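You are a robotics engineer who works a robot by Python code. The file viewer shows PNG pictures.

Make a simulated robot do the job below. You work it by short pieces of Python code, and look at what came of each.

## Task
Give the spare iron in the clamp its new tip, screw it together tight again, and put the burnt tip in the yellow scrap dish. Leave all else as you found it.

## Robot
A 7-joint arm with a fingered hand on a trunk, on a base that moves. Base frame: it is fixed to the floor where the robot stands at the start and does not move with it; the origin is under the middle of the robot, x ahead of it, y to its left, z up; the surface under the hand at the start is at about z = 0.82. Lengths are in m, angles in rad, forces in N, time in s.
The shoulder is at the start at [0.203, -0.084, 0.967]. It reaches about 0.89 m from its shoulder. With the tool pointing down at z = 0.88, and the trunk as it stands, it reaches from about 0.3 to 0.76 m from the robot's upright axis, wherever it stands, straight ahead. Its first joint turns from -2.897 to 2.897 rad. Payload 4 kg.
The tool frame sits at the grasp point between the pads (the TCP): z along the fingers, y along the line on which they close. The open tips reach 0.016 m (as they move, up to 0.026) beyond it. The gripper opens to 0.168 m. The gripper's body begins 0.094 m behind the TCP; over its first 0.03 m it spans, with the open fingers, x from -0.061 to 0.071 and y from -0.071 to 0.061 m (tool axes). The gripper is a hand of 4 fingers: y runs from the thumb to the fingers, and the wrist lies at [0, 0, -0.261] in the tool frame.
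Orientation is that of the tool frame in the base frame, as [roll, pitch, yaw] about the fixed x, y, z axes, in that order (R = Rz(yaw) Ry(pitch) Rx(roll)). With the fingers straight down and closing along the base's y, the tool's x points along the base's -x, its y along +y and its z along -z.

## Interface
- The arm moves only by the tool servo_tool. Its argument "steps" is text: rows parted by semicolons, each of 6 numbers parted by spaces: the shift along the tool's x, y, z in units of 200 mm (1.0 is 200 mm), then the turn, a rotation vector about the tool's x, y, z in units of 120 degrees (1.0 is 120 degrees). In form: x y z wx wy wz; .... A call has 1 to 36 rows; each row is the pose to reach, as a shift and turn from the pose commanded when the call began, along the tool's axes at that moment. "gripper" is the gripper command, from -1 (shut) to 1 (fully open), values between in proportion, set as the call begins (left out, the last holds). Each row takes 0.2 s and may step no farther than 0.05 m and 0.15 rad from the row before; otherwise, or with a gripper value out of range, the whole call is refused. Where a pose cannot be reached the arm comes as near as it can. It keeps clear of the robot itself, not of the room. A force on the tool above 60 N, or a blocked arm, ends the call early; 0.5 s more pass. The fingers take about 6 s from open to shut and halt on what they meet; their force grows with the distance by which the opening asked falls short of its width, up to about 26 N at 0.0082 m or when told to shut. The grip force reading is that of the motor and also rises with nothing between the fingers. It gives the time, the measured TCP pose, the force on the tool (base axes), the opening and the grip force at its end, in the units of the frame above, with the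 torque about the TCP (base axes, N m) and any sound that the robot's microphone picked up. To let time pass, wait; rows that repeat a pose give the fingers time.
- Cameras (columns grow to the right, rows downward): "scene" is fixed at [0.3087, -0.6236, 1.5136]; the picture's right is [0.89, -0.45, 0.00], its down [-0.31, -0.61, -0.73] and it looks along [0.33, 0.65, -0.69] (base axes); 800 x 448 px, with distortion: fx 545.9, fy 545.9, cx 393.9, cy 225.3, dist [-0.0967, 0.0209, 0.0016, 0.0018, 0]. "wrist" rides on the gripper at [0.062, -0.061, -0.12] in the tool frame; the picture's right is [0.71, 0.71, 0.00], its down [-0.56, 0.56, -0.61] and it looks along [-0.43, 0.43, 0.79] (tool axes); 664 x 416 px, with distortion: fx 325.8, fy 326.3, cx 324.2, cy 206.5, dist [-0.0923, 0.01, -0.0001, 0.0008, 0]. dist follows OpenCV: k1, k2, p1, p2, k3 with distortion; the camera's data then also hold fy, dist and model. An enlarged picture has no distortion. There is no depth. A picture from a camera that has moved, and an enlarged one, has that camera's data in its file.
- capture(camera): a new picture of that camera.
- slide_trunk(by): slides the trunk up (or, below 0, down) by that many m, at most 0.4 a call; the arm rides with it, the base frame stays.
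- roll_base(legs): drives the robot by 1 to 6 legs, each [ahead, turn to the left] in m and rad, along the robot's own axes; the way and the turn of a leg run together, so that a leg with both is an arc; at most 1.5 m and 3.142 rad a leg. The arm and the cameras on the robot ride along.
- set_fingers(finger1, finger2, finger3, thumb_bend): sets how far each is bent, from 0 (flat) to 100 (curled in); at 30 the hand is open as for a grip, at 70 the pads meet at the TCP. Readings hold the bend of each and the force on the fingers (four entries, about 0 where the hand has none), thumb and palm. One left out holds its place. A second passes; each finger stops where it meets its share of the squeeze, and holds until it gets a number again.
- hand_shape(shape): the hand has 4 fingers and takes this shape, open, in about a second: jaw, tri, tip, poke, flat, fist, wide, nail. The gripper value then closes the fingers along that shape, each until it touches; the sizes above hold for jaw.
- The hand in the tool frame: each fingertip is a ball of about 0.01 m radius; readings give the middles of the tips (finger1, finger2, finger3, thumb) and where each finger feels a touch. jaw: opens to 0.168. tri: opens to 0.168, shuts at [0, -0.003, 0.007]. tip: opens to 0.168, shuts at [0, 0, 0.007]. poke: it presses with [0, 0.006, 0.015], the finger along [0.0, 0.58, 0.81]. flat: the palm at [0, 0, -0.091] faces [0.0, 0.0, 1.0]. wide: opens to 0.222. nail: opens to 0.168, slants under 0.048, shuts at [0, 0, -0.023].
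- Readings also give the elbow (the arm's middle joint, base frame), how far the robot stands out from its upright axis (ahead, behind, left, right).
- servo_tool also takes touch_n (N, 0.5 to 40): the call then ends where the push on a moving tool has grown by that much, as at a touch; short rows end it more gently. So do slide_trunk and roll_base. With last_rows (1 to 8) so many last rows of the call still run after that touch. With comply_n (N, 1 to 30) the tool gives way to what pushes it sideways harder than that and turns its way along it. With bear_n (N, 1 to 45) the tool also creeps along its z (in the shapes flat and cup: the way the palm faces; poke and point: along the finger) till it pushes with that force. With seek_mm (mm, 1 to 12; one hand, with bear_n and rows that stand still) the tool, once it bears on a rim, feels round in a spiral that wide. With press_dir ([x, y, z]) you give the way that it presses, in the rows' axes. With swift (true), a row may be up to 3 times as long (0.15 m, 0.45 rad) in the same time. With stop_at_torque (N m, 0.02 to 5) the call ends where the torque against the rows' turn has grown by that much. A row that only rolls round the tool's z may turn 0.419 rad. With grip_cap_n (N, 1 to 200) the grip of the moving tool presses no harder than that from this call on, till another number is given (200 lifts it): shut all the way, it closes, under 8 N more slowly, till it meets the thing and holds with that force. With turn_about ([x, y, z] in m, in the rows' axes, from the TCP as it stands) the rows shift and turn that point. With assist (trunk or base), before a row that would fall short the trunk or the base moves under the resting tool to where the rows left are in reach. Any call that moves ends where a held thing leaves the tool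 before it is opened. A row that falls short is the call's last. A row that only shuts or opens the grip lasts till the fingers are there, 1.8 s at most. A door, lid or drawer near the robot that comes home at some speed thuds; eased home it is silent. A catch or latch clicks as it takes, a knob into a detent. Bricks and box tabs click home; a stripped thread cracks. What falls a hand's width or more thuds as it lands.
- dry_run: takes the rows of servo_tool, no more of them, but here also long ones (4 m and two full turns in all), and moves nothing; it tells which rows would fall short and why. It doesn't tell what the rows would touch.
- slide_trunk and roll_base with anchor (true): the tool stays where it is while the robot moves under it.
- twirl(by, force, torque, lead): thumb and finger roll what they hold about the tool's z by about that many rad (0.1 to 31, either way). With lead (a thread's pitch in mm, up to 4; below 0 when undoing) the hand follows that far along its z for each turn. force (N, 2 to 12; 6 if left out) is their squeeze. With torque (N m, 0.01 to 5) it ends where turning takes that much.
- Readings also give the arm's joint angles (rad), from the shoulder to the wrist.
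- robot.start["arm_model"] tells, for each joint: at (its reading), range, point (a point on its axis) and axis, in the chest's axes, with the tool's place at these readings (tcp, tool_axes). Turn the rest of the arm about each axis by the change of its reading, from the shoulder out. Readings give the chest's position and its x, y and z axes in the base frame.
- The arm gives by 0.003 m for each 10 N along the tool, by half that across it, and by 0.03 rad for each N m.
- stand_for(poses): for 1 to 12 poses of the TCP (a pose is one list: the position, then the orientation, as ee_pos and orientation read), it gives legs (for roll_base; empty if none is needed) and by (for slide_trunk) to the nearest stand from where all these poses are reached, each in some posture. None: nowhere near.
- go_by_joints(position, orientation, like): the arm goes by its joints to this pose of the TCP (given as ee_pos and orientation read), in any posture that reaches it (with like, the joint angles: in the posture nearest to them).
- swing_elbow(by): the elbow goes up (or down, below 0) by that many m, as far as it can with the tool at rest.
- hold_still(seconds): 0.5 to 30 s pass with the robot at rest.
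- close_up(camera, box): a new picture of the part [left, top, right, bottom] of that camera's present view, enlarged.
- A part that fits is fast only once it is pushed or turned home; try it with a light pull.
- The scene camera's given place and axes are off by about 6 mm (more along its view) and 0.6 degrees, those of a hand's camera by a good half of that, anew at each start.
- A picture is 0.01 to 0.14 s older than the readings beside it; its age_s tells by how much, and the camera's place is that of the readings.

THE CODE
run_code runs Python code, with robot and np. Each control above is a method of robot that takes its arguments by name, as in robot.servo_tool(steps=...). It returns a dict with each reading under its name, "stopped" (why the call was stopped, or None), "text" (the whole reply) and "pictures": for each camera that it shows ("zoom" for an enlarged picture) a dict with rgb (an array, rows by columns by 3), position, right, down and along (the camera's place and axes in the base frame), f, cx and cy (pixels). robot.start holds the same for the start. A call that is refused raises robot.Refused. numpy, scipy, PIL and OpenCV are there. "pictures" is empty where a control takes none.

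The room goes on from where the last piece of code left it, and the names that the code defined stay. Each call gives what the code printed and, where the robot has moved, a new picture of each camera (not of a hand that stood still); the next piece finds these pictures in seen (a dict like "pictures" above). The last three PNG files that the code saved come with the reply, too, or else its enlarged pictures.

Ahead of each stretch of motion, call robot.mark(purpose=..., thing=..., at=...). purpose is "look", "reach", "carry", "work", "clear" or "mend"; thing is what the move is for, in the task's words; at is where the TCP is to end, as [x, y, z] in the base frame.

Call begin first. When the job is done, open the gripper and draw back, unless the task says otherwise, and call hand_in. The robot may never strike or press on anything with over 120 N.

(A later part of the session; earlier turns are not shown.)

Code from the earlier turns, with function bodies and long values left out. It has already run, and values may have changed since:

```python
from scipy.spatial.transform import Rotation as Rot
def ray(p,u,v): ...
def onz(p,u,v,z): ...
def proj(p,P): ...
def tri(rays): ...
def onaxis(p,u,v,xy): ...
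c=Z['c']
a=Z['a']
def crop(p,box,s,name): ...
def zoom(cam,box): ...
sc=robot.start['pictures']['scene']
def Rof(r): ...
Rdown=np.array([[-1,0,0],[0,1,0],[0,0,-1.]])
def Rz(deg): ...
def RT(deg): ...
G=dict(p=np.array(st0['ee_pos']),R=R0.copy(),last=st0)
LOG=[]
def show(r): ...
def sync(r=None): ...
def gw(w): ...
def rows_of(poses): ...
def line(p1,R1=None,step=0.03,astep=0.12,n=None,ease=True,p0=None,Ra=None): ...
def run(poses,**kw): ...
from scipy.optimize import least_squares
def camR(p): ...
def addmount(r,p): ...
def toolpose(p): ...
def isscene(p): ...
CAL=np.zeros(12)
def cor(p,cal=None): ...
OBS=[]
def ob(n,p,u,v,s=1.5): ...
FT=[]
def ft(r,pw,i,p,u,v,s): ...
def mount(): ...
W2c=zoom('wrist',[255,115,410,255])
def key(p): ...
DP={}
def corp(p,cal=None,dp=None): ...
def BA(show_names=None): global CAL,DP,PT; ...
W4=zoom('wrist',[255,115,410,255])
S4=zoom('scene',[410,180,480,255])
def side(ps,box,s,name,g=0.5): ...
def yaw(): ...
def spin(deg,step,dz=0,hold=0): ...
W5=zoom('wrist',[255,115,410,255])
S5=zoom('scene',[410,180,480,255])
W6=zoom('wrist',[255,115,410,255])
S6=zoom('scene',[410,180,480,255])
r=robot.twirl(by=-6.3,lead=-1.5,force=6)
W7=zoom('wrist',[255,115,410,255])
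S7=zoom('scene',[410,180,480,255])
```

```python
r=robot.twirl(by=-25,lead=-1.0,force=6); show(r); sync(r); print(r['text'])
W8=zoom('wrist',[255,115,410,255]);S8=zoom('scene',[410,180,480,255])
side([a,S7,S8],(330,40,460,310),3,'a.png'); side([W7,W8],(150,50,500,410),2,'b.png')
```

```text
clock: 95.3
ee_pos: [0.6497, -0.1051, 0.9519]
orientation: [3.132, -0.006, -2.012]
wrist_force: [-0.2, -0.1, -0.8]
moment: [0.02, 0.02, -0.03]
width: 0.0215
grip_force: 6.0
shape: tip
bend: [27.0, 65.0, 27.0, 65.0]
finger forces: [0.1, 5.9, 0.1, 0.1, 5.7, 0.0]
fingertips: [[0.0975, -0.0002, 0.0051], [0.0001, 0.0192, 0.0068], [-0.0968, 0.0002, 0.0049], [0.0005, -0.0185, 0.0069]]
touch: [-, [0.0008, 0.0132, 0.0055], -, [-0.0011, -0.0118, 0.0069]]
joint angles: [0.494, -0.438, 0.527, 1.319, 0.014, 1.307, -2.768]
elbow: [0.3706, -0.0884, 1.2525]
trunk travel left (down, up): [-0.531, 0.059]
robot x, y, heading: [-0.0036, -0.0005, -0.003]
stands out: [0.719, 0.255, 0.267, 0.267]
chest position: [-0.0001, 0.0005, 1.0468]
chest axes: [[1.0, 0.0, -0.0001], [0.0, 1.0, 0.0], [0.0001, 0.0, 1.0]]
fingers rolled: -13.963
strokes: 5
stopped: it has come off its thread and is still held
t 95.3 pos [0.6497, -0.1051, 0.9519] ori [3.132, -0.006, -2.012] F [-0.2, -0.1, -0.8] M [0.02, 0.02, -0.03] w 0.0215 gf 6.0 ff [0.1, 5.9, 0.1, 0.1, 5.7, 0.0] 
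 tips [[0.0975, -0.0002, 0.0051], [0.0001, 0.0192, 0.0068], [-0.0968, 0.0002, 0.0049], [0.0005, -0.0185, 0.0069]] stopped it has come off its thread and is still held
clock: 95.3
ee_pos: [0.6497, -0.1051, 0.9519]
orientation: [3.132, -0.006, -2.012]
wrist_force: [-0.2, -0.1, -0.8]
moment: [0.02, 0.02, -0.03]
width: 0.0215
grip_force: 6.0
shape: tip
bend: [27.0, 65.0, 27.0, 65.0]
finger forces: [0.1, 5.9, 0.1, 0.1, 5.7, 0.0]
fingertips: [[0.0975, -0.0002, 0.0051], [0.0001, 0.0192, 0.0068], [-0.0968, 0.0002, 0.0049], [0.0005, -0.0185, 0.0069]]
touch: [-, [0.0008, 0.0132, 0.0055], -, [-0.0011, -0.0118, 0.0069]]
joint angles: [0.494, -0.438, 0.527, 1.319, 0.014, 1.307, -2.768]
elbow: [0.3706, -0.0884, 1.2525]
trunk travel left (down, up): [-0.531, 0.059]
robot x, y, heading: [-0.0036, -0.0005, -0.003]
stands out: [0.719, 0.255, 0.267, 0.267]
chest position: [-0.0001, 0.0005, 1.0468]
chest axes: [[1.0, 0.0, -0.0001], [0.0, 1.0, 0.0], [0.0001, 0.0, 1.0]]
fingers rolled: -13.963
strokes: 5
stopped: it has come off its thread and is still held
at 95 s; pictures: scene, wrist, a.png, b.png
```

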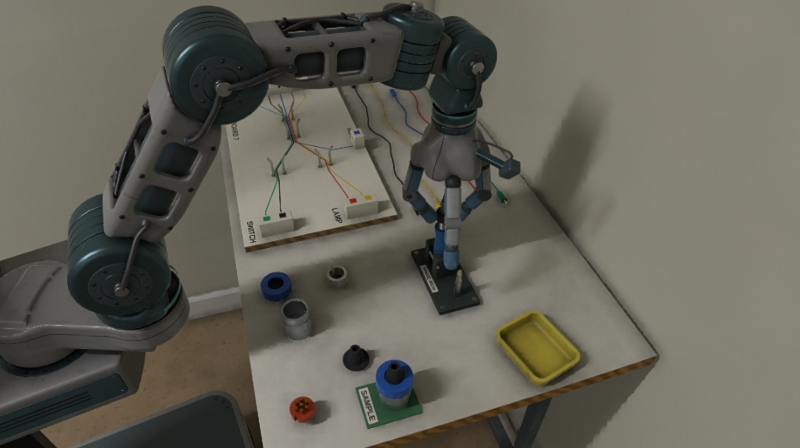

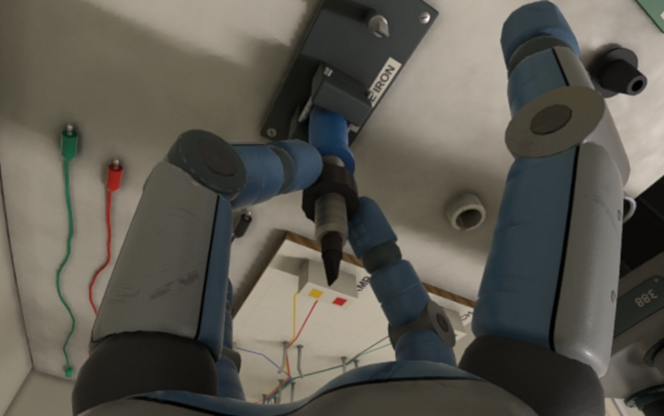

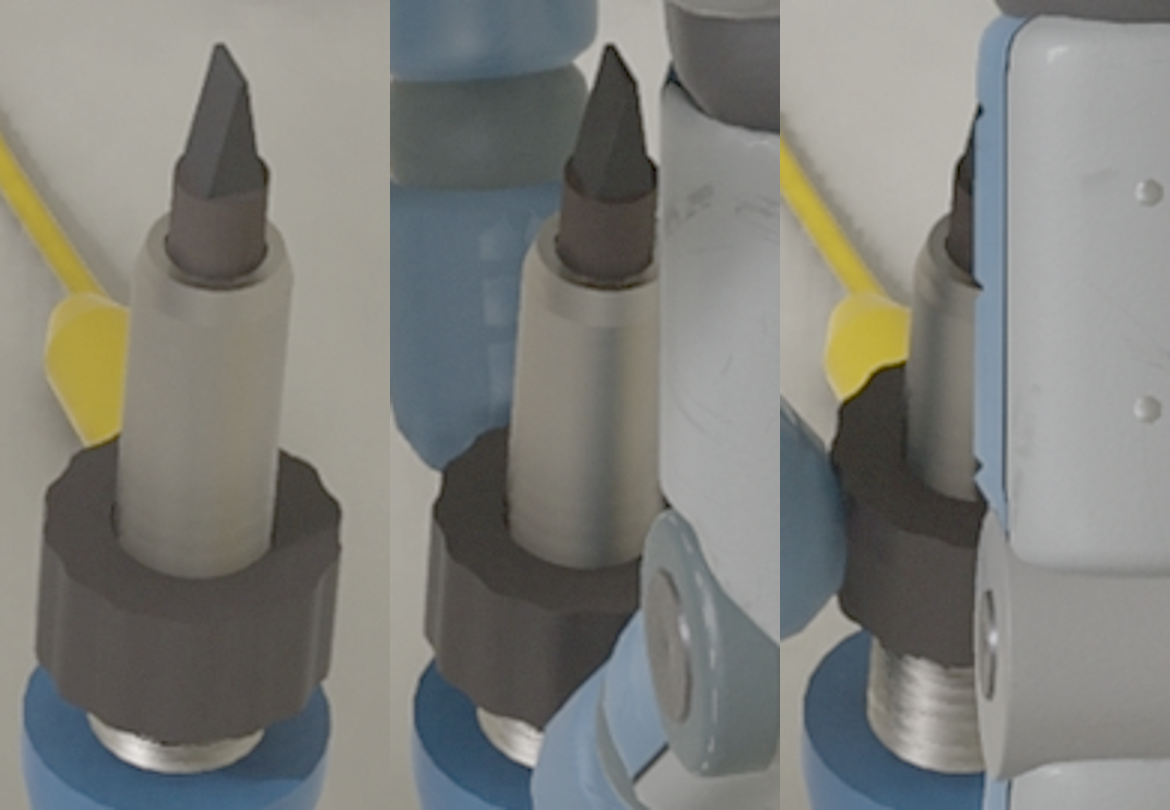

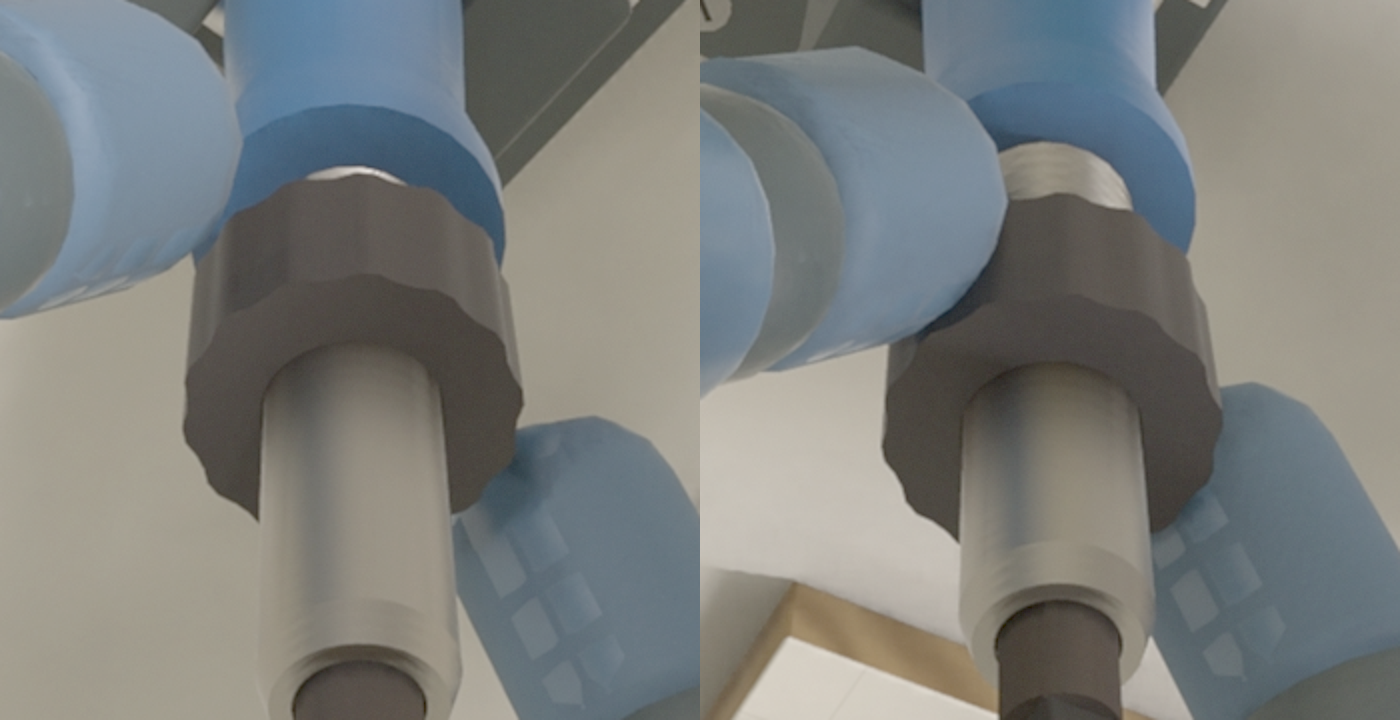

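```python
st8=r; addmount(r,W8)
W8b=zoom('wrist',[250,0,450,145]); W8c=zoom('wrist',[280,180,500,320]); W8d=zoom('wrist',[50,110,150,200])
print(yaw(),Rot.from_matrix(toolpose(W8)[1]@RT(yaw()).T).as_rotvec(),Rot.from_matrix(G['R']@RT(yaw()).T).as_rotvec(),toolpose(W8)[0])
```

```text
64.71852154807269 [-0.0048  0.0104 -0.001 ] [-0.0013  0.0112  0.    ] [ 0.6508 -0.1042  0.9511]
at 95 s; pictures: 052_zoom.png, 053_zoom.png, 054_zoom.png
```

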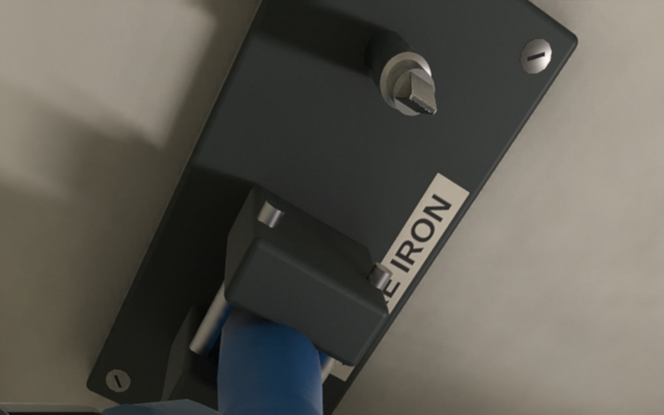

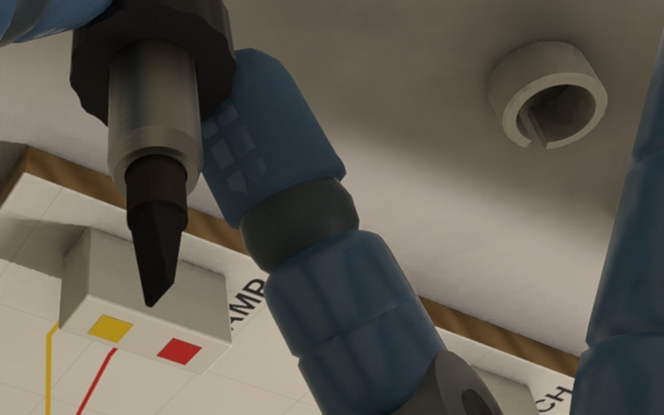

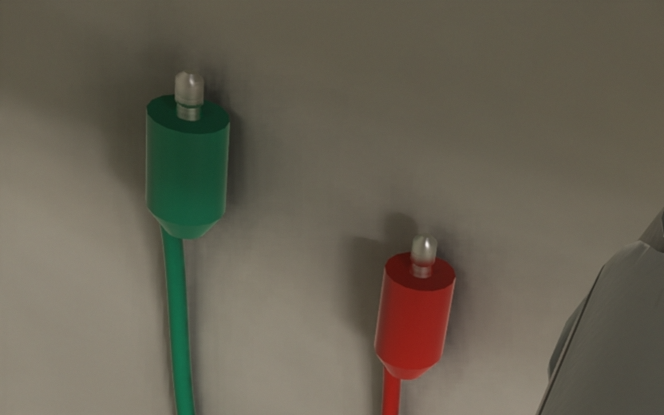

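```python
ob('s2',W8b,536,56.5);ob('s4',W8b,117.5,380.5);ob('ntop',W8b,422,104,2);ob('nsh',W8b,406.5,83.5,2)
ob('ye',W8c,109.5,329);ob('rd',W8c,179,351);ob('ring',W8c,555,110,2);ob('top',W8c,150,302,3);ob('slv',W8c,155,170,3)
ob('pg',W8d,189,74,4);ob('pr',W8d,425,238,4)
def corp(p,cal=None,dp=None):
    dp=DP if dp is None else dp; q=cor(p,cal)
    if not isscene(p) and key(p) in dp:
        x=dp[key(p)]; tp=TPC[key(p)][0]; dR=Rot.from_rotvec(x[3:]).as_matrix()
        q['position']=tp+x[:3]+dR@(q['position']-tp)
        for k in('right','down','along'): q[k]=dR@q[k]
    return q
def BA(show_names=None):
    global CAL,PT,DP,TPC
    names=sorted({o[0] for o in OBS}); X0=[tri([ray(cor(o[1]),*o[2]) for o in OBS if o[0]==n])[0] for n in names]
    TPC={key(p):toolpose(p) for p in [o[1] for o in OBS if not isscene(o[1])]+[f[0] for f in FT]}
    ks=list(TPC); nk=6*len(ks)
    def res(x):
        cal=x[:12]; dp=dict(zip(ks,x[12:12+nk].reshape(-1,6))); X=dict(zip(names,x[12+nk:].reshape(-1,3))); out=[]; cache={}
        def C(p):
            k=key(p)
            if k not in cache: q=corp(p,cal,dp); cache[k]={a:q[a] for a in('position','right','down','along')}
            return {**p,**cache[k]}
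        for n,p,uv,s in OBS: out+=list((proj(C(p),X[n])-uv)/s)
        for (pw,t,p,uv,s) in FT:
            k=key(pw); tp,tR=TPC[k]; v=tR@t
            out+=list((proj(C(p),tp+dp[k][:3]+v+np.cross(dp[k][3:],v))-uv)/s/1.5)
        out+=list(cal/np.array([.006,.006,.01,.01,.01,.01,.004,.004,.006,.006,.006,.006]))
        out+=list((x[12:12+nk].reshape(-1,6)/np.array([.0006]*3+[.002]*3)).ravel())
        return np.array(out)
    so=least_squares(res,np.r_[CAL,np.zeros(nk),np.ravel(X0)],x_scale=0.001,loss='soft_l1',max_nfev=12)
    CAL=so.x[:12]; DP=dict(zip(ks,so.x[12:12+nk].reshape(-1,6))); PT=dict(zip(names,so.x[12+nk:].reshape(-1,3))); rr=res(so.x)
    print('cal',CAL)
    for k in ks: print('tool',TPC[k][0]+DP[k][:3],DP[k],'z',Rot.from_rotvec(DP[k][3:]).apply(TPC[k][1][:,2]))
    for i,n in enumerate(names):
        if show_names is None or n in show_names: print(n,PT[n],[np.round(rr[2*j:2*j+2],1).tolist() for j,o in enumerate(OBS) if o[0]==n])
    print(np.round(rr[2*len(OBS):2*len(OBS)+2*len(FT)].reshape(-1,2),1).tolist())
BA(['s1','s2','s3','s4','top','slv','nut','nsh','ntop','gc','ring','ye','pg'])
print(G['p'],G['R'][:,2])
print('boot',onz(cor(c),264,255,.823),'dish',[onz(cor(c),u,v,.84) for u,v in [(640,150),(558,192),(652,304),(742,250)]])
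```

```text
cal [-0.0041 -0.0004  0.0028 -0.006  -0.0054 -0.0024 -0.0026 -0.003   0.0029
 -0.0075 -0.0063 -0.0057]
tool [0.4415 0.0487 1.1558] [ 0.0001 -0.     -0.0002  0.0004 -0.0004 -0.0002] z [ 0.0001  0.0005 -1.    ]
tool [ 0.6506 -0.1077  1.0507] [-0.0007  0.     -0.0003 -0.0011  0.0006  0.0008] z [ 0.0002  0.002  -1.    ]
tool [ 0.6521 -0.1057  0.9422] [0.0004 0.0005 0.0004 0.0007 0.0001 0.0006] z [-0.0002  0.0025 -1.    ]
tool [ 0.6509 -0.1049  0.9512] [ 0.0001 -0.0007  0.0001  0.0005  0.0004 -0.001 ] z [-0.0108 -0.0042 -0.9999]
gc [ 0.4988 -0.3185  0.8239] [[-0.7, 0.1], [0.1, 0.5]]
nsh [ 0.6437 -0.1686  0.8633] [[-0.6, -0.5], [-0.1, -0.3], [-0.3, -0.7]]
ntop [ 0.6441 -0.1688  0.888 ] [[0.0, -0.1], [0.2, 0.3], [0.2, -0.2]]
nut [ 0.6505 -0.1039  0.9441] [[-0.2, 0.2], [0.1, -0.0], [-0.1, 0.3]]
pg [ 0.8471 -0.0182  0.8252] [[0.2, -0.2], [0.2, 0.1], [0.3, -0.1]]
ring [ 0.4866 -0.0472  0.8346] [[-0.5, 1.1], [-0.4, 0.2], [-0.1, 0.2]]
s1 [ 0.6304 -0.0583  0.8297] [[-0.2, 0.0], [0.0, -0.2], [0.1, 0.1], [0.0, 0.1]]
s2 [ 0.6106 -0.1807  0.8299] [[0.0, -0.1], [0.3, -0.3], [-0.2, 0.3], [0.2, -0.0], [0.1, -0.0]]
s3 [ 0.6634 -0.1898  0.8306] [[0.0, -0.0], [0.0, -0.1]]
s4 [ 0.6838 -0.0669  0.8293] [[-0.1, 0.2], [0.2, -0.2], [0.1, -0.1]]
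slv [ 0.6507 -0.1041  0.975 ] [[0.4, 0.0], [-0.4, -0.0], [-0.2, -0.6], [-1.0, 0.7]]
top [ 0.6506 -0.1036  0.9963] [[0.9, -0.0], [0.3, -0.5], [0.5, 1.0], [1.4, -0.6]]
ye [0.5998 0.0716 0.8654] [[-0.0, 0.3], [-0.0, -0.1], [-0.1, 0.2]]
[[0.5, -0.2], [0.7, 0.2], [-0.5, 0.3], [0.2, -0.3], [0.0, 0.1], [-0.3, 0.2], [-0.6, 1.0], [0.3, -0.6], [-1.8, 0.1], [-0.7, -0.2], [0.2, -0.4], [1.6, 0.4], [0.3, 0.8], [-0.7, -0.4], [0.1, -1.3], [0.1, 0.3], [-0.5, 2.0], [-0.0, -0.1]]
[ 0.6497 -0.1051  0.9519] [-0.0112 -0.0013 -0.9999]
boot [ 0.4512 -0.2053  0.823 ] dish [array([ 0.7279, -0.2586,  0.84  ]), array([ 0.6536, -0.2623,  0.84  ]), array([ 0.6582, -0.3627,  0.84  ]), array([ 0.7377, -0.3575,  0.84  ])]
at 95 s; pictures: none, as the robot has not moved
```

```python
IR=np.array([0.6506,-0.1040]); NUTP=np.array([0.545,-0.178]); SLVP=np.array([0.535,-0.125])
robot.mark(purpose="carry",thing="nut of the spare iron",at=[*NUTP,0.837])
G['p']=np.array([0.6505,-0.1048,0.9513])
r=run(line(G['p']+[0,0.0002,0.042],n=8),grip_cap_n=8,gripper=-1)
W9=zoom('wrist',[255,115,410,255]);S9=zoom('scene',[410,175,480,250]); addmount(r,W9)
```

```text
t 97.2 pos [0.6498, -0.1043, 0.9927] ori [3.132, -0.006, -2.012] F [0.0, 0.7, 0.3] M [0.0, -0.01, -0.02] w 0.0216 gf 8.1 ff [0.1, 8.0, 0.1, 0.0, 8.1, 0.0] 
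 tips [[0.0975, -0.0002, 0.0051], [0.0001, 0.0192, 0.0068], [-0.0968, 0.0002, 0.0049], [-0.0004, -0.0189, 0.0053]] stopped None
at 97 s; pictures: scene, wrist, 056_zoom.png, 057_zoom.png
```

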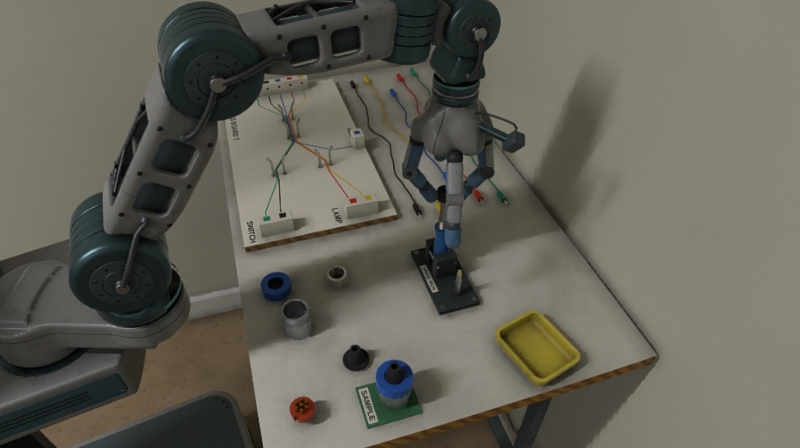

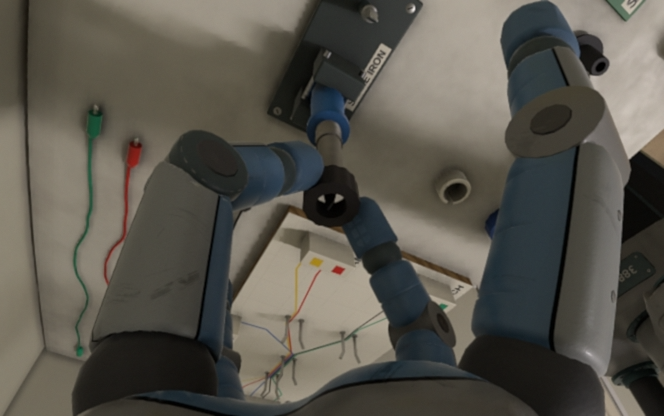

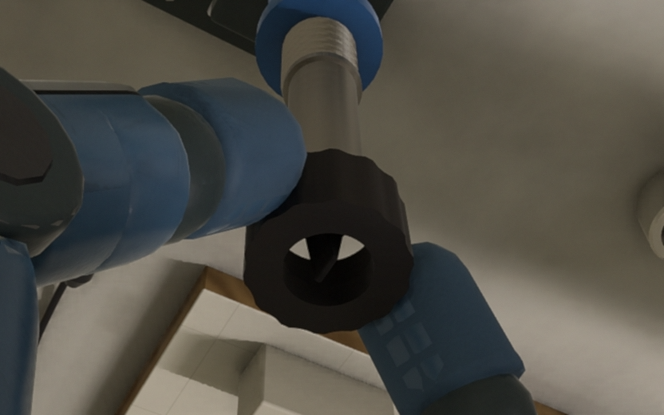

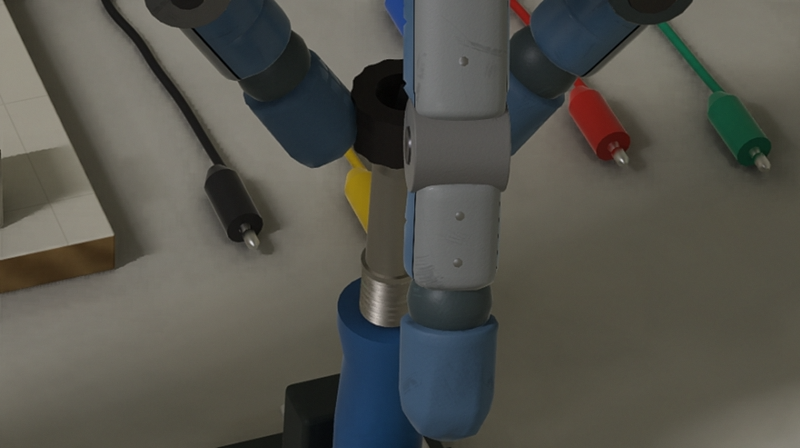

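```python
from scipy.spatial.transform import Slerp
def path(wps,smooth=2):
    # wps: (position, rotation, rows); corners are rounded
    ps=[G['p']];Rs=[G['R']]
    for p,R,n in wps:
        for q,Q in line(p,R,n=n,ease=False,p0=ps[-1],Ra=Rs[-1]): ps.append(q);Rs.append(Q)
    ps=np.array([ps[0]]+ps+[ps[-1]]);Rs=[Rs[0]]+Rs+[Rs[-1]]
    for _ in range(smooth):
        ps[1:-1]=0.25*ps[:-2]+0.5*ps[1:-1]+0.25*ps[2:]
        Rs=[Rs[0]]+[Rot.from_matrix(Rs[i-1:i+2]).mean([1,2,1]).as_matrix() for i in range(1,len(Rs)-1)]+[Rs[-1]]
    return list(zip(ps[1:],Rs[1:]))
def pp(P):
    for p,R in P: print(p,round(np.degrees(Rot.from_matrix(R@Rdown.T).as_rotvec()[2]),1))
P=path([([*G['p'][:2],1.035],G['R'],4),([0.555,-0.17,1.03],RT(-20),11),([*NUTP,0.90],RT(-85),9),([*NUTP,0.848],RT(-85),4)])
print(robot.dry_run(steps=rows_of(P))['text'])
r=run(P); st10=r
W10=zoom('wrist',[255,115,410,255]); addmount(r,W10); print(toolpose(W10)[0],toolpose(W10)[1][:,2])
def szoom(P,h=37):
    u,v=proj(cor(sc),P); return zoom('scene',[u-h,v-h,u+h,v+h])
S10=szoom([*NUTP,0.84]); S10b=zoom('scene',[410,180,480,255])
```

```text
every row is in reach
fingertips at the last pose, as now bent (base frame): [[0.537, -0.083, 0.844], [0.565, -0.178, 0.843], [0.553, -0.276, 0.844], [0.527, -0.181, 0.843]]

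t 103.5 pos [0.5464, -0.1798, 0.8487] ori [-3.141, 0.0, 1.658] F [0.5, -0.4, -0.4] M [0.0, -0.04, -0.01] w 0.0213 gf 8.1 ff [0.1, 7.6, 0.1, 0.0, 7.6, 0.0] 
 tips [[0.0975, -0.0002, 0.0051], [0.0001, 0.0192, 0.0068], [-0.0968, 0.0002, 0.0049], [-0.0002, -0.0177, 0.0056]] stopped None
[ 0.545  -0.1793  0.8477] [ 0.0007  0.0007 -1.    ]
at 104 s; pictures: scene, wrist, 061_zoom.png, 062_zoom.png, 063_zoom.png
```

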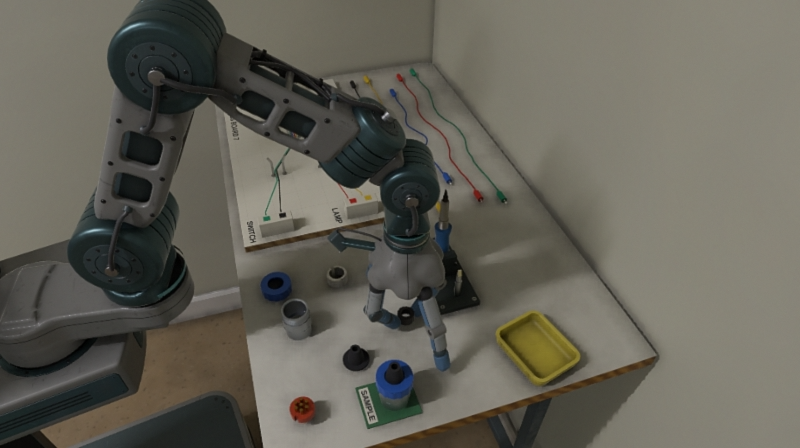

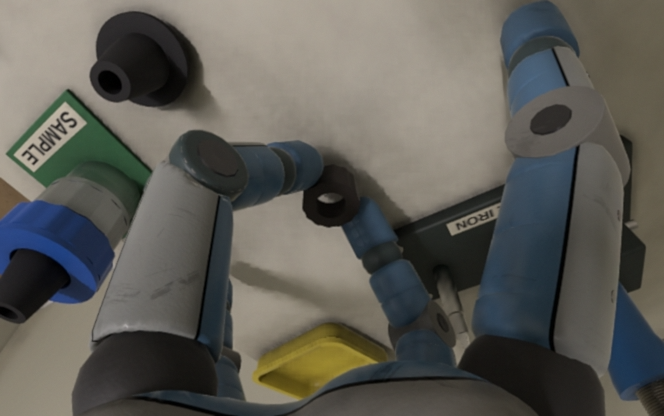

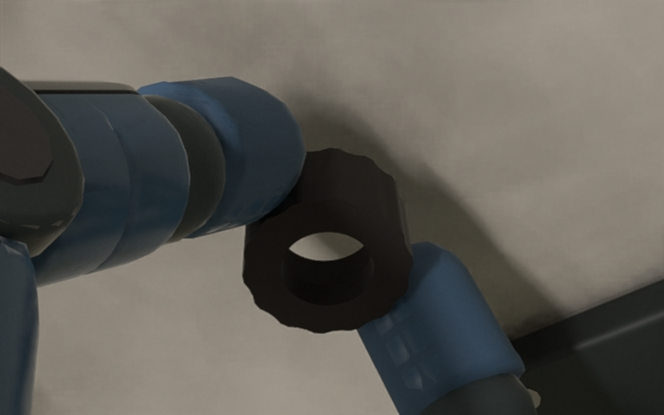

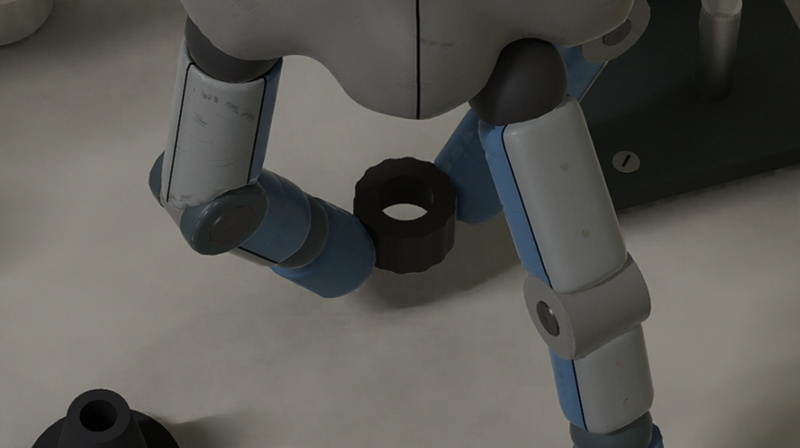

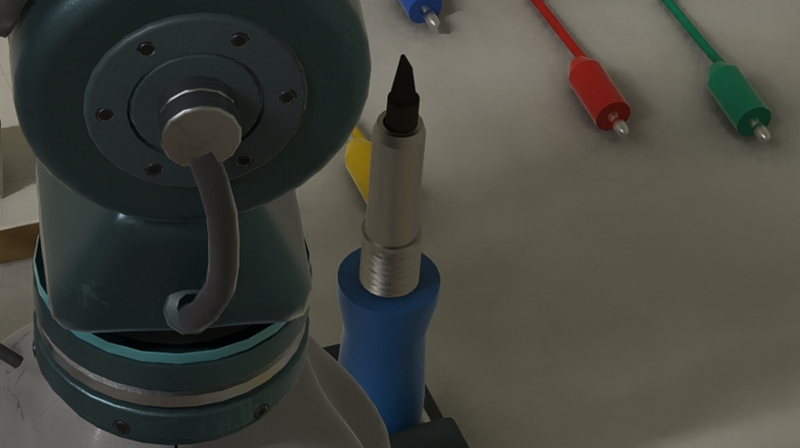

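```python
pc=G['p'].copy()
r=run(line([*NUTP,0.830],step=0.0015,ease=False),touch_n=2)
W11=zoom('wrist',[255,115,410,255]); addmount(r,W11); print(toolpose(W11)[0],toolpose(W11)[1][:,2])
S11=szoom([*NUTP,0.84])
crop(S10b,(320,40,480,320),3,'a.png')
for n,uv in dict(flangetop=(391,229),flangebot=(391,236),handle=(389,279),slv=(402,124),ch=(400.5,133)).items(): print(n,onaxis(cor(S10b),*uv,IR))
side([S10,S11],(280,100,540,330),2,'b.png')
```

```text
clock: 106.0
ee_pos: [0.545, -0.1799, 0.8374]
orientation: [3.14, 0.0, 1.658]
wrist_force: [-1.2, 0.7, 0.9]
moment: [0.01, 0.05, 0.02]
width: 0.0221
grip_force: 8.1
shape: tip
bend: [27.0, 66.0, 27.0, 65.0]
finger forces: [0.0, 7.8, 0.0, 0.0, 9.1, 0.0]
fingertips: [[0.0975, -0.0002, 0.0051], [0.0005, 0.019, 0.0062], [-0.0968, 0.0002, 0.0049], [0.0001, -0.0185, 0.0072]]
touch: [-, [0.0013, 0.0132, 0.0054], -, [0.0002, -0.0129, 0.0082]]
joint angles: [0.281, 0.106, 0.361, 2.011, 0.0, 0.768, -0.475]
elbow: [0.3338, -0.0917, 1.2799]
joints allow a turn about the tool's z of: [3.665, -2.793]
trunk travel left (down, up): [-0.531, 0.059]
robot x, y, heading: [-0.0036, -0.0005, -0.003]
stands out: [0.616, 0.255, 0.267, 0.289]
chest position: [-0.0002, 0.0005, 1.0465]
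chest axes: [[1.0, 0.0, 0.0], [0.0, 1.0, 0.0], [0.0, 0.0, 1.0]]
stopped in row 10: the force on the tool changed by as much as was asked; the commanded pose now lies on the row's line, as far along as the tool got
t 106.0 pos [0.545, -0.1799, 0.8374] ori [3.14, 0.0, 1.658] F [-1.2, 0.7, 0.9] M [0.01, 0.05, 0.02] w 0.0221 gf 8.1 ff [0.0, 7.8, 0.0, 0.0, 9.1, 0.0] 
 tips [[0.0975, -0.0002, 0.0051], [0.0005, 0.019, 0.0062], [-0.0968, 0.0002, 0.0049], [0.0001, -0.0185, 0.0072]] stopped stopped in row 10: the force on the tool changed by as much as was asked; the commanded pose now lies on the row's line, as far along as the tool got
[ 0.5449 -0.1796  0.8388] [ 0.0013 -0.0001 -1.    ]
flangetop (array([ 0.6501, -0.1037,  0.9389]), np.float64(0.844340622794941))
flangebot (array([ 0.6502, -0.1037,  0.9365]), np.float64(0.8460121162249189))
handle (array([ 0.6505, -0.104 ,  0.9211]), np.float64(0.8565546658909436))
slv (array([ 0.6505, -0.104 ,  0.975 ]), np.float64(0.8203116861241557))
ch (array([ 0.6504, -0.1039,  0.972 ]), np.float64(0.8222913982202501))
at 106 s; pictures: scene, wrist, a.png, b.png
```

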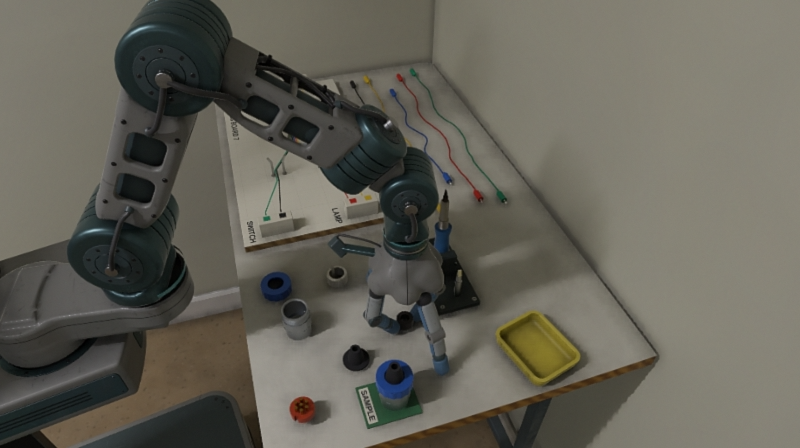

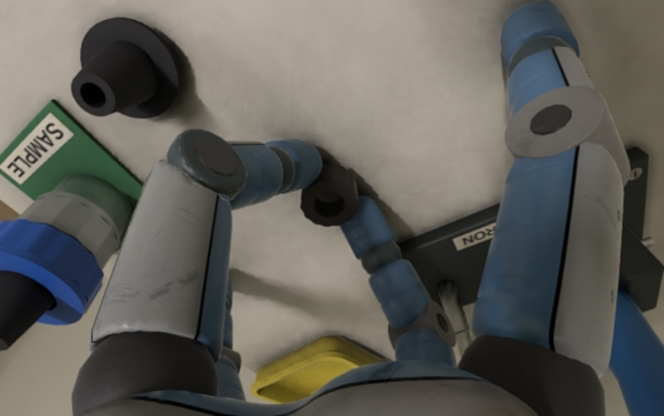

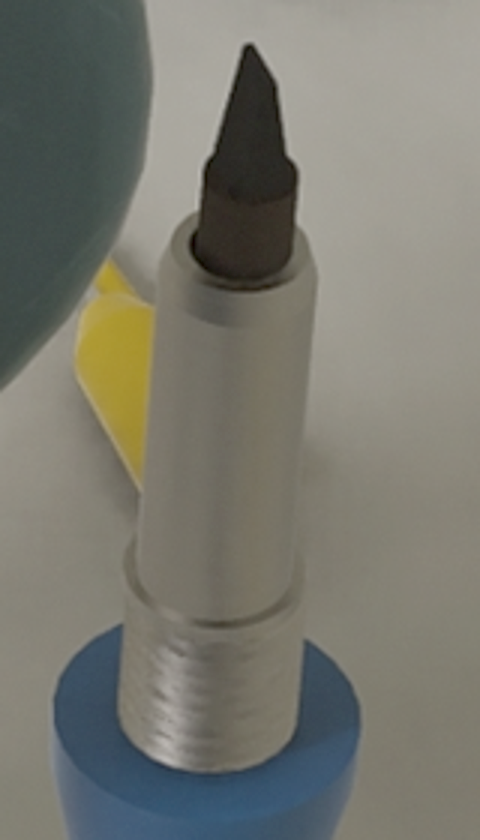

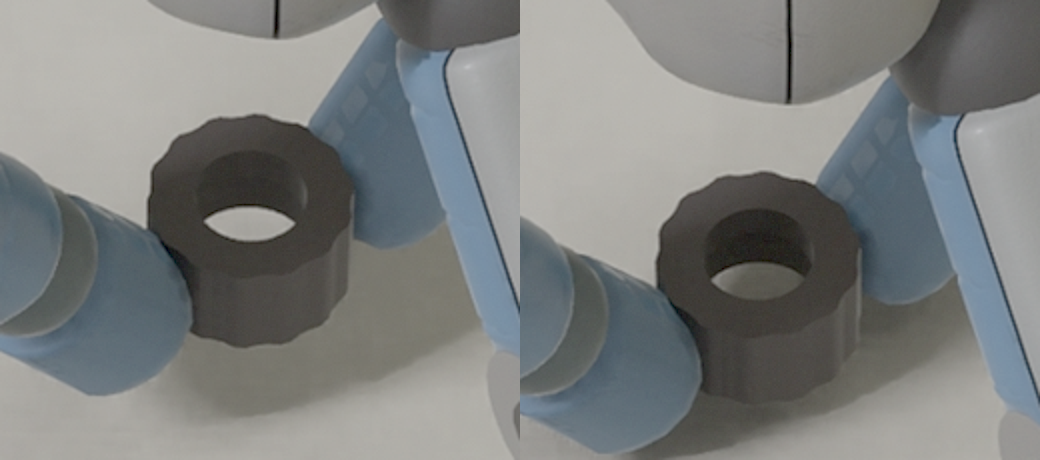

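```python
G['p']=np.array([*NUTP,0.838]);G['R']=RT(-85)
def run(poses,**kw):
    p0,Ra=G['p'].copy(),G['R'].copy()
    r=robot.servo_tool(steps=rows_of(poses),**kw); show(r)
    if r['stopped'] and "row's line" in r['stopped']:
        d=np.array(poses[-1][0])-p0; d/=np.linalg.norm(d); G['p']=p0+d*((np.array(r['ee_pos'])-p0)@d)
    elif r['stopped'] or 'comply_n' in kw: sync(r)
    elif 'bear_n' in kw: G['p']=np.r_[poses[-1][0][:2],r['ee_pos'][2]]; G['R']=poses[-1][1]
    else: G['p'],G['R']=np.array(poses[-1][0]),poses[-1][1]
    return r
def show(r):
    G['last']=r; LOG.append({k:v for k,v in r.items() if k!='pictures'})
    skip={'text','pictures','shape','elbow','trunk travel left (down, up)','robot x, y, heading','stands out','chest position','chest axes','bend'}
    print({k:v for k,v in r.items() if k not in skip})
robot.mark(purpose="clear",thing="nut of the spare iron",at=[*NUTP,0.88])
r=run([(G['p']+[0,0,0.0003],G['R'])]*3,gripper=gw(0.036))
W12=zoom('wrist',[255,115,410,255]);S12=szoom([*NUTP,0.84])
if r['width']>0.031:
    robot.mark(purpose="reach",thing="sleeve of the spare iron",at=[*IR,0.97])
    r=run(path([([*NUTP,0.88],RT(-85),3),([0.56,-0.167,1.03],RT(-83),5),([*IR,1.04],RT(-79),5),([*IR,1.02],RT(-79),2)]),gripper=gw(0.032))
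    W13=zoom('wrist',[255,65,410,255]); addmount(r,W13); print(toolpose(W13)[0],toolpose(W13)[1][:,2])
    S13=zoom('scene',[410,160,480,235])
```

```text
{'stopped': None, 'clock': 107.5, 'ee_pos': [0.5449, -0.1798, 0.8384], 'orientation': [3.14, 0.0, 1.658], 'wrist_force': [0.7, -0.3, 1.0], 'mean force': [-0.25, 0.33, 0.06], 'moment': [-0.01, 0.0, 0.01], 'width': 0.0371, 'grip_force': 0.1, 'finger forces': [0.0, 0.1, 0.1, 0.0, 0.0, 0.0], 'fingertips': [[0.1242, 0.0004, -0.0116], [-0.0003, 0.0263, 0.0061], [-0.1244, -0.0004, -0.0118], [0.0, -0.0288, 0.0071]], 'joint angles': [0.283, 0.108, 0.36, 2.012, 0.0, 0.768, -0.476], "joints allow a turn about the tool's z of": [3.665, -2.793]}
{'stopped': None, 'clock': 111.3, 'ee_pos': [0.6501, -0.1044, 1.0188], 'orientation': [-3.141, 0.004, 1.762], 'wrist_force': [-0.6, -0.8, 0.2], 'moment': [0.0, 0.02, -0.03], 'width': 0.0335, 'grip_force': 0.0, 'finger forces': [0.0, 0.1, 0.1, 0.0, 0.0, 0.1], 'fingertips': [[0.123, 0.0003, -0.0123], [-0.0011, 0.0252, 0.0055], [-0.1243, -0.0005, -0.0129], [0.0005, -0.0255, 0.0068]], 'joint angles': [0.164, 0.007, 0.44, 1.216, 0.033, 1.485, -0.396], "joints allow a turn about the tool's z of": [4.189, -3.491]}
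[ 0.6501 -0.105   1.019 ] [-0.0005 -0.0032 -1.    ]
at 111 s; pictures: scene, wrist, 071_zoom.png, 073_zoom.png, 074_zoom.png
```

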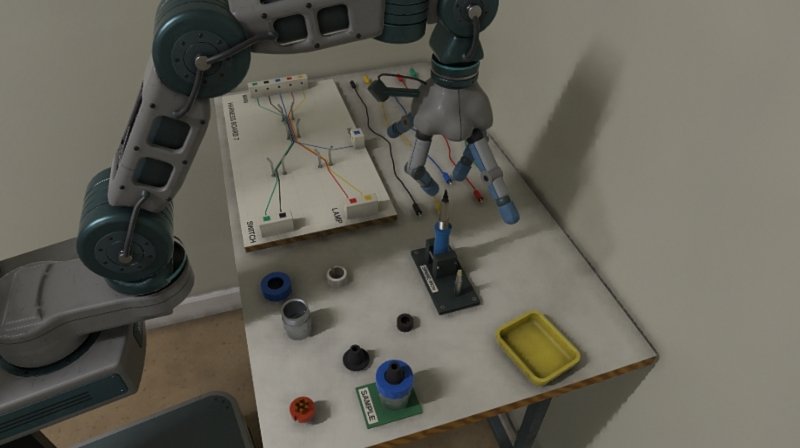

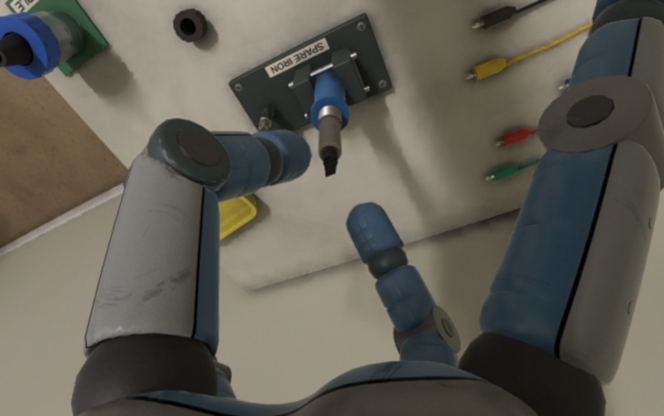

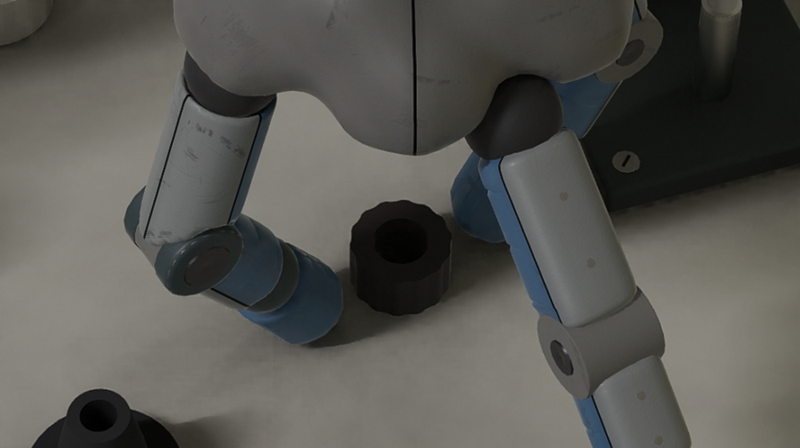

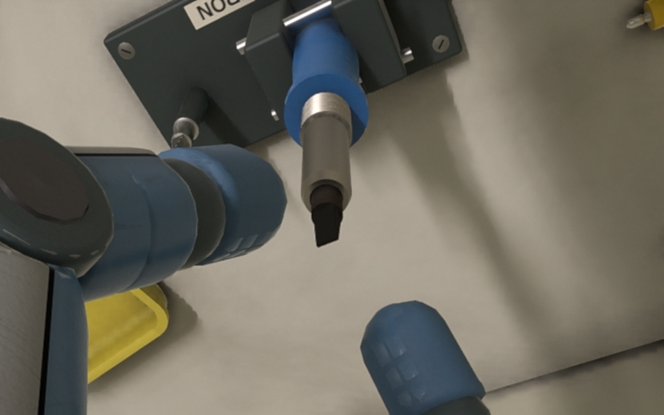

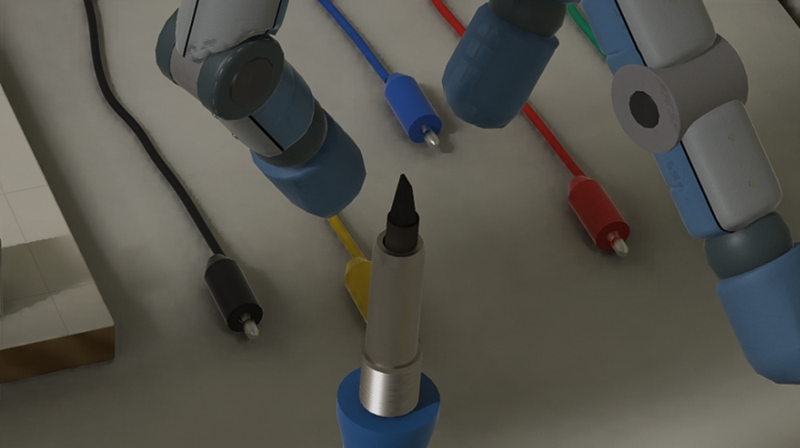

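```python
W13b=zoom('wrist',[160,0,400,140])
S13b=szoom([*NUTP,0.84])
r=run(line([IR[0]+0.0004,IR[1]+0.0006,0.9705],n=5),gripper=gw(0.022))
W14=zoom('wrist',[255,115,410,255]); addmount(r,W14); print(toolpose(W14)[0],toolpose(W14)[1][:,2],mount()[0])
S14=zoom('scene',[410,180,480,255])
```

```text
{'stopped': 'stopped in row 5: the held thing left the tool; the commanded pose is now the measured one', 'clock': 113.0, 'ee_pos': [0.6507, -0.1047, 0.9708], 'orientation': [3.141, 0.002, 1.762], 'wrist_force': [-0.7, 0.4, 0.2], 'moment': [0.03, 0.02, 0.01], 'width': 0.022, 'grip_force': 0.1, 'finger forces': [0.0, 0.0, 0.0, 0.1, 0.0, 0.0], 'fingertips': [[0.1234, -0.0001, -0.0114], [-0.0003, 0.0184, 0.0065], [-0.122, 0.0, -0.0109], [0.0, -0.02, 0.0059]], 'joint angles': [0.162, 0.014, 0.456, 1.365, 0.01, 1.321, -0.375], "joints allow a turn about the tool's z of": [3.491, -2.793], 'stopped in row 5': 'the held thing left the tool; the commanded pose is now the measured one'}
[ 0.6511 -0.1035  0.9696] [ 0.0007 -0.0034 -1.    ] [ 0.0629 -0.0615 -0.1198]
at 113 s; pictures: scene, wrist, 077_zoom.png, 079_zoom.png, 080_zoom.png
```

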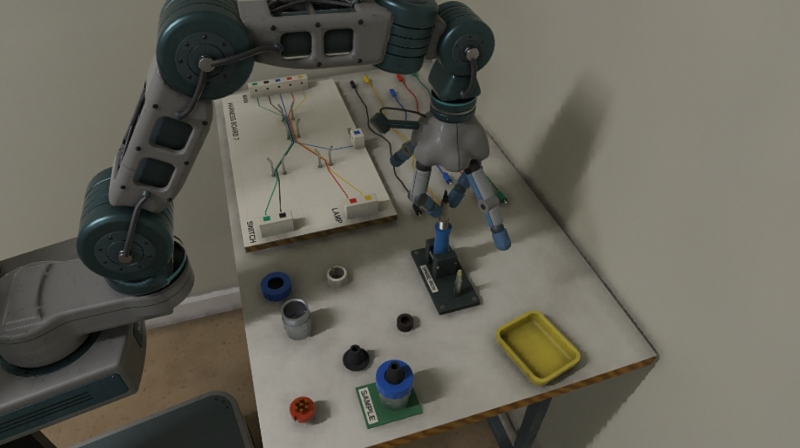

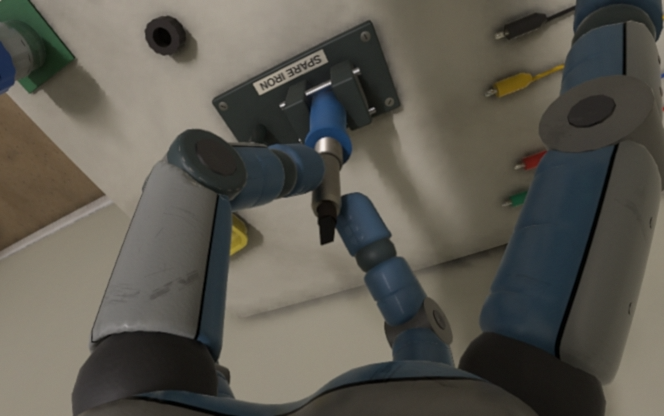

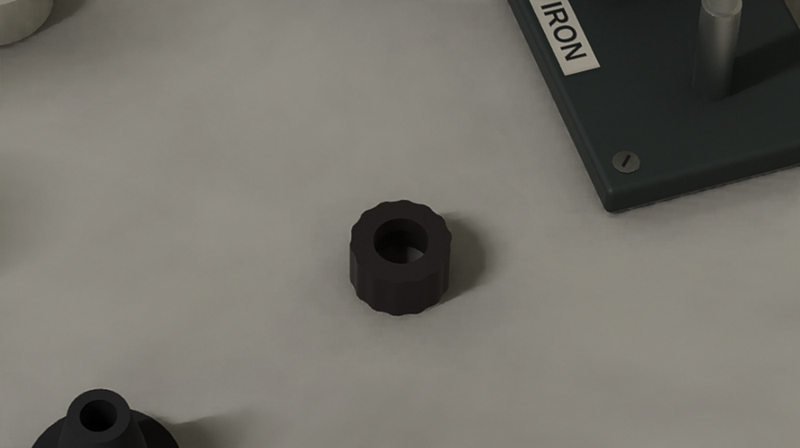

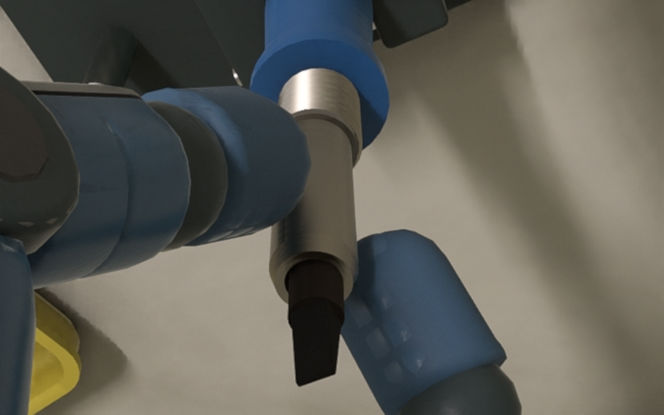

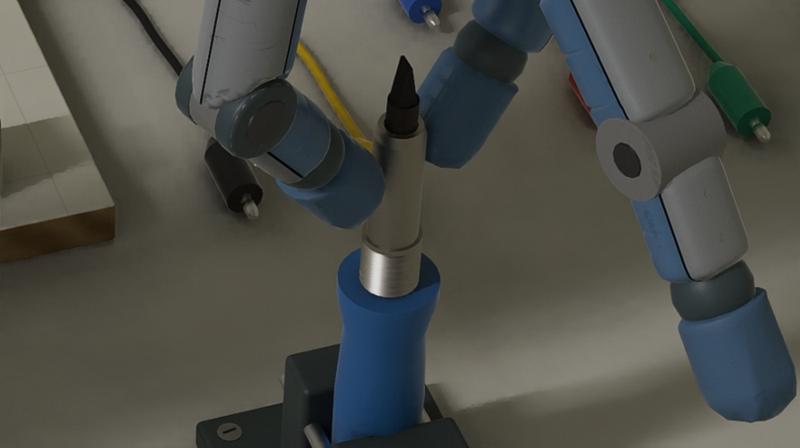

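```python
def tcam(p):
    t,Rm=MT; q=dict(p); q['position']=t+Rm@CAL[6:9]; q['right'],q['down'],q['along']=(Rm@Rot.from_rotvec(CAL[9:12]).as_matrix()).T; return q
ob('s2',W13,126,50.5);ob('s4',W13,440.5,43.5);ob('slv',W13,326,197,2);ob('top',W13,328,243,2);ob('nsh',W13,185,129.5,2)
ob('slv',W14,314,280,3);ob('top',W14,316.5,380,3)
ft(np.array([0,-.0253,.0062]),W13,3,S13,326,178,3); ft(np.array([0,.0253,.0062]),W13,1,S13,482,91,3)
BA(['slv','top','nsh','ntop','s2']); MT=mount()
for nm,p,uv,z in [('W14 slv',W14,(314,280),0.9702-0.975),('W14 top',W14,(316.5,380),0.9702-0.9963),('W14 th',W14,(243,163),.0062),('W14 f2',W14,(399,286),.0062),
   ('W9 nut',W9,(328,266),-0.0015),('W9 th',W9,(238,152),.0062),('W9 f2',W9,(415,297),.0062),
   ('W13 th',W13,(236,203),.0062),('W13 f2',W13,(404,345),.0062),('W13 slv',W13,(326,197),1.019-.975),('W2 th',W2c,(187,102),.0067),('W2 f2',W2c,(440,326),.0067)]:
    print(nm,onz(tcam(p),*uv,z))
side([W9,W14],(100,50,550,416),1,'a.png',0.7)
```

```text
cal [-0.0036 -0.0012  0.0022 -0.0065 -0.0058 -0.0022 -0.0024 -0.0026  0.0026
 -0.007  -0.0066 -0.0056]
tool [0.4416 0.049  1.1559] [ 0.0002 -0.0001 -0.0001  0.     -0.0005 -0.0003] z [ 0.0007  0.0004 -1.    ]
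tool [ 0.6509 -0.108   1.0509] [-0.0008 -0.0003 -0.0002 -0.0016  0.0004  0.0011] z [ 0.0008  0.0011 -1.    ]
tool [ 0.6523 -0.106   0.9423] [ 0.0002  0.0001  0.0005  0.0005 -0.      0.0007] z [ 0.0003  0.0019 -1.    ]
tool [ 0.6507 -0.1049  0.9512] [ 0.0002 -0.0009  0.0001  0.0006  0.0005 -0.001 ] z [-0.011  -0.0036 -0.9999]
tool [ 0.6498 -0.1043  1.0188] [-0.0003  0.0008 -0.0003  0.0007 -0.     -0.0002] z [-0.0004 -0.0023 -1.    ]
tool [ 0.6513 -0.1033  0.9696] [ 0.0001  0.0002  0.     -0.      0.     -0.    ] z [ 0.0007 -0.0034 -1.    ]
nsh [ 0.6438 -0.169   0.8642] [[-0.6, -0.6], [-0.2, -0.1], [-0.2, -0.8], [0.1, -0.4]]
ntop [ 0.6441 -0.169   0.8887] [[-0.1, -0.1], [0.1, 0.3], [0.2, -0.3]]
s2 [ 0.6106 -0.181   0.8305] [[-0.1, -0.1], [0.3, -0.2], [-0.1, 0.4], [0.2, 0.1], [0.1, -0.1], [-0.1, -0.2]]
slv [ 0.6507 -0.1044  0.9757] [[0.2, 0.1], [-0.6, -0.1], [-0.4, -0.7], [-1.1, 0.8], [0.3, 0.7], [0.2, -0.1]]
top [ 0.6507 -0.1039  0.9969] [[0.9, 0.0], [0.2, -0.4], [0.4, 1.0], [1.2, -0.6], [0.2, -0.3], [0.1, 0.1]]
[[0.5, -0.0], [0.7, 0.4], [-0.7, 0.5], [0.1, -0.2], [0.1, 0.2], [-0.3, 0.4], [-0.5, 1.1], [0.4, -0.4], [-2.0, 0.1], [-0.7, -0.2], [0.3, -0.5], [1.8, 0.4], [0.5, 0.8], [-0.7, -0.5], [0.2, -1.0], [0.2, 0.5], [-0.4, 1.9], [0.0, -0.3], [0.8, -1.6], [0.8, -0.2]]
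W14 slv [-0.0018 -0.0001 -0.0048]
W14 top [-0.0014  0.     -0.0261]
W14 th [ 0.0002 -0.0173  0.0062]
W14 f2 [0.001  0.0169 0.0062]
W9 nut [-0.0002  0.0013 -0.0015]
W9 th [ 0.0011 -0.0191  0.0062]
W9 f2 [0.0013 0.0205 0.0062]
W13 th [ 0.0006 -0.026   0.0062]
W13 f2 [-0.      0.0261  0.0062]
W13 slv [-0.0003  0.0008  0.044 ]
W2 th [ 0.0018 -0.0297  0.0067]
W2 f2 [-0.0001  0.0288  0.0067]
at 113 s; pictures: a.png
```

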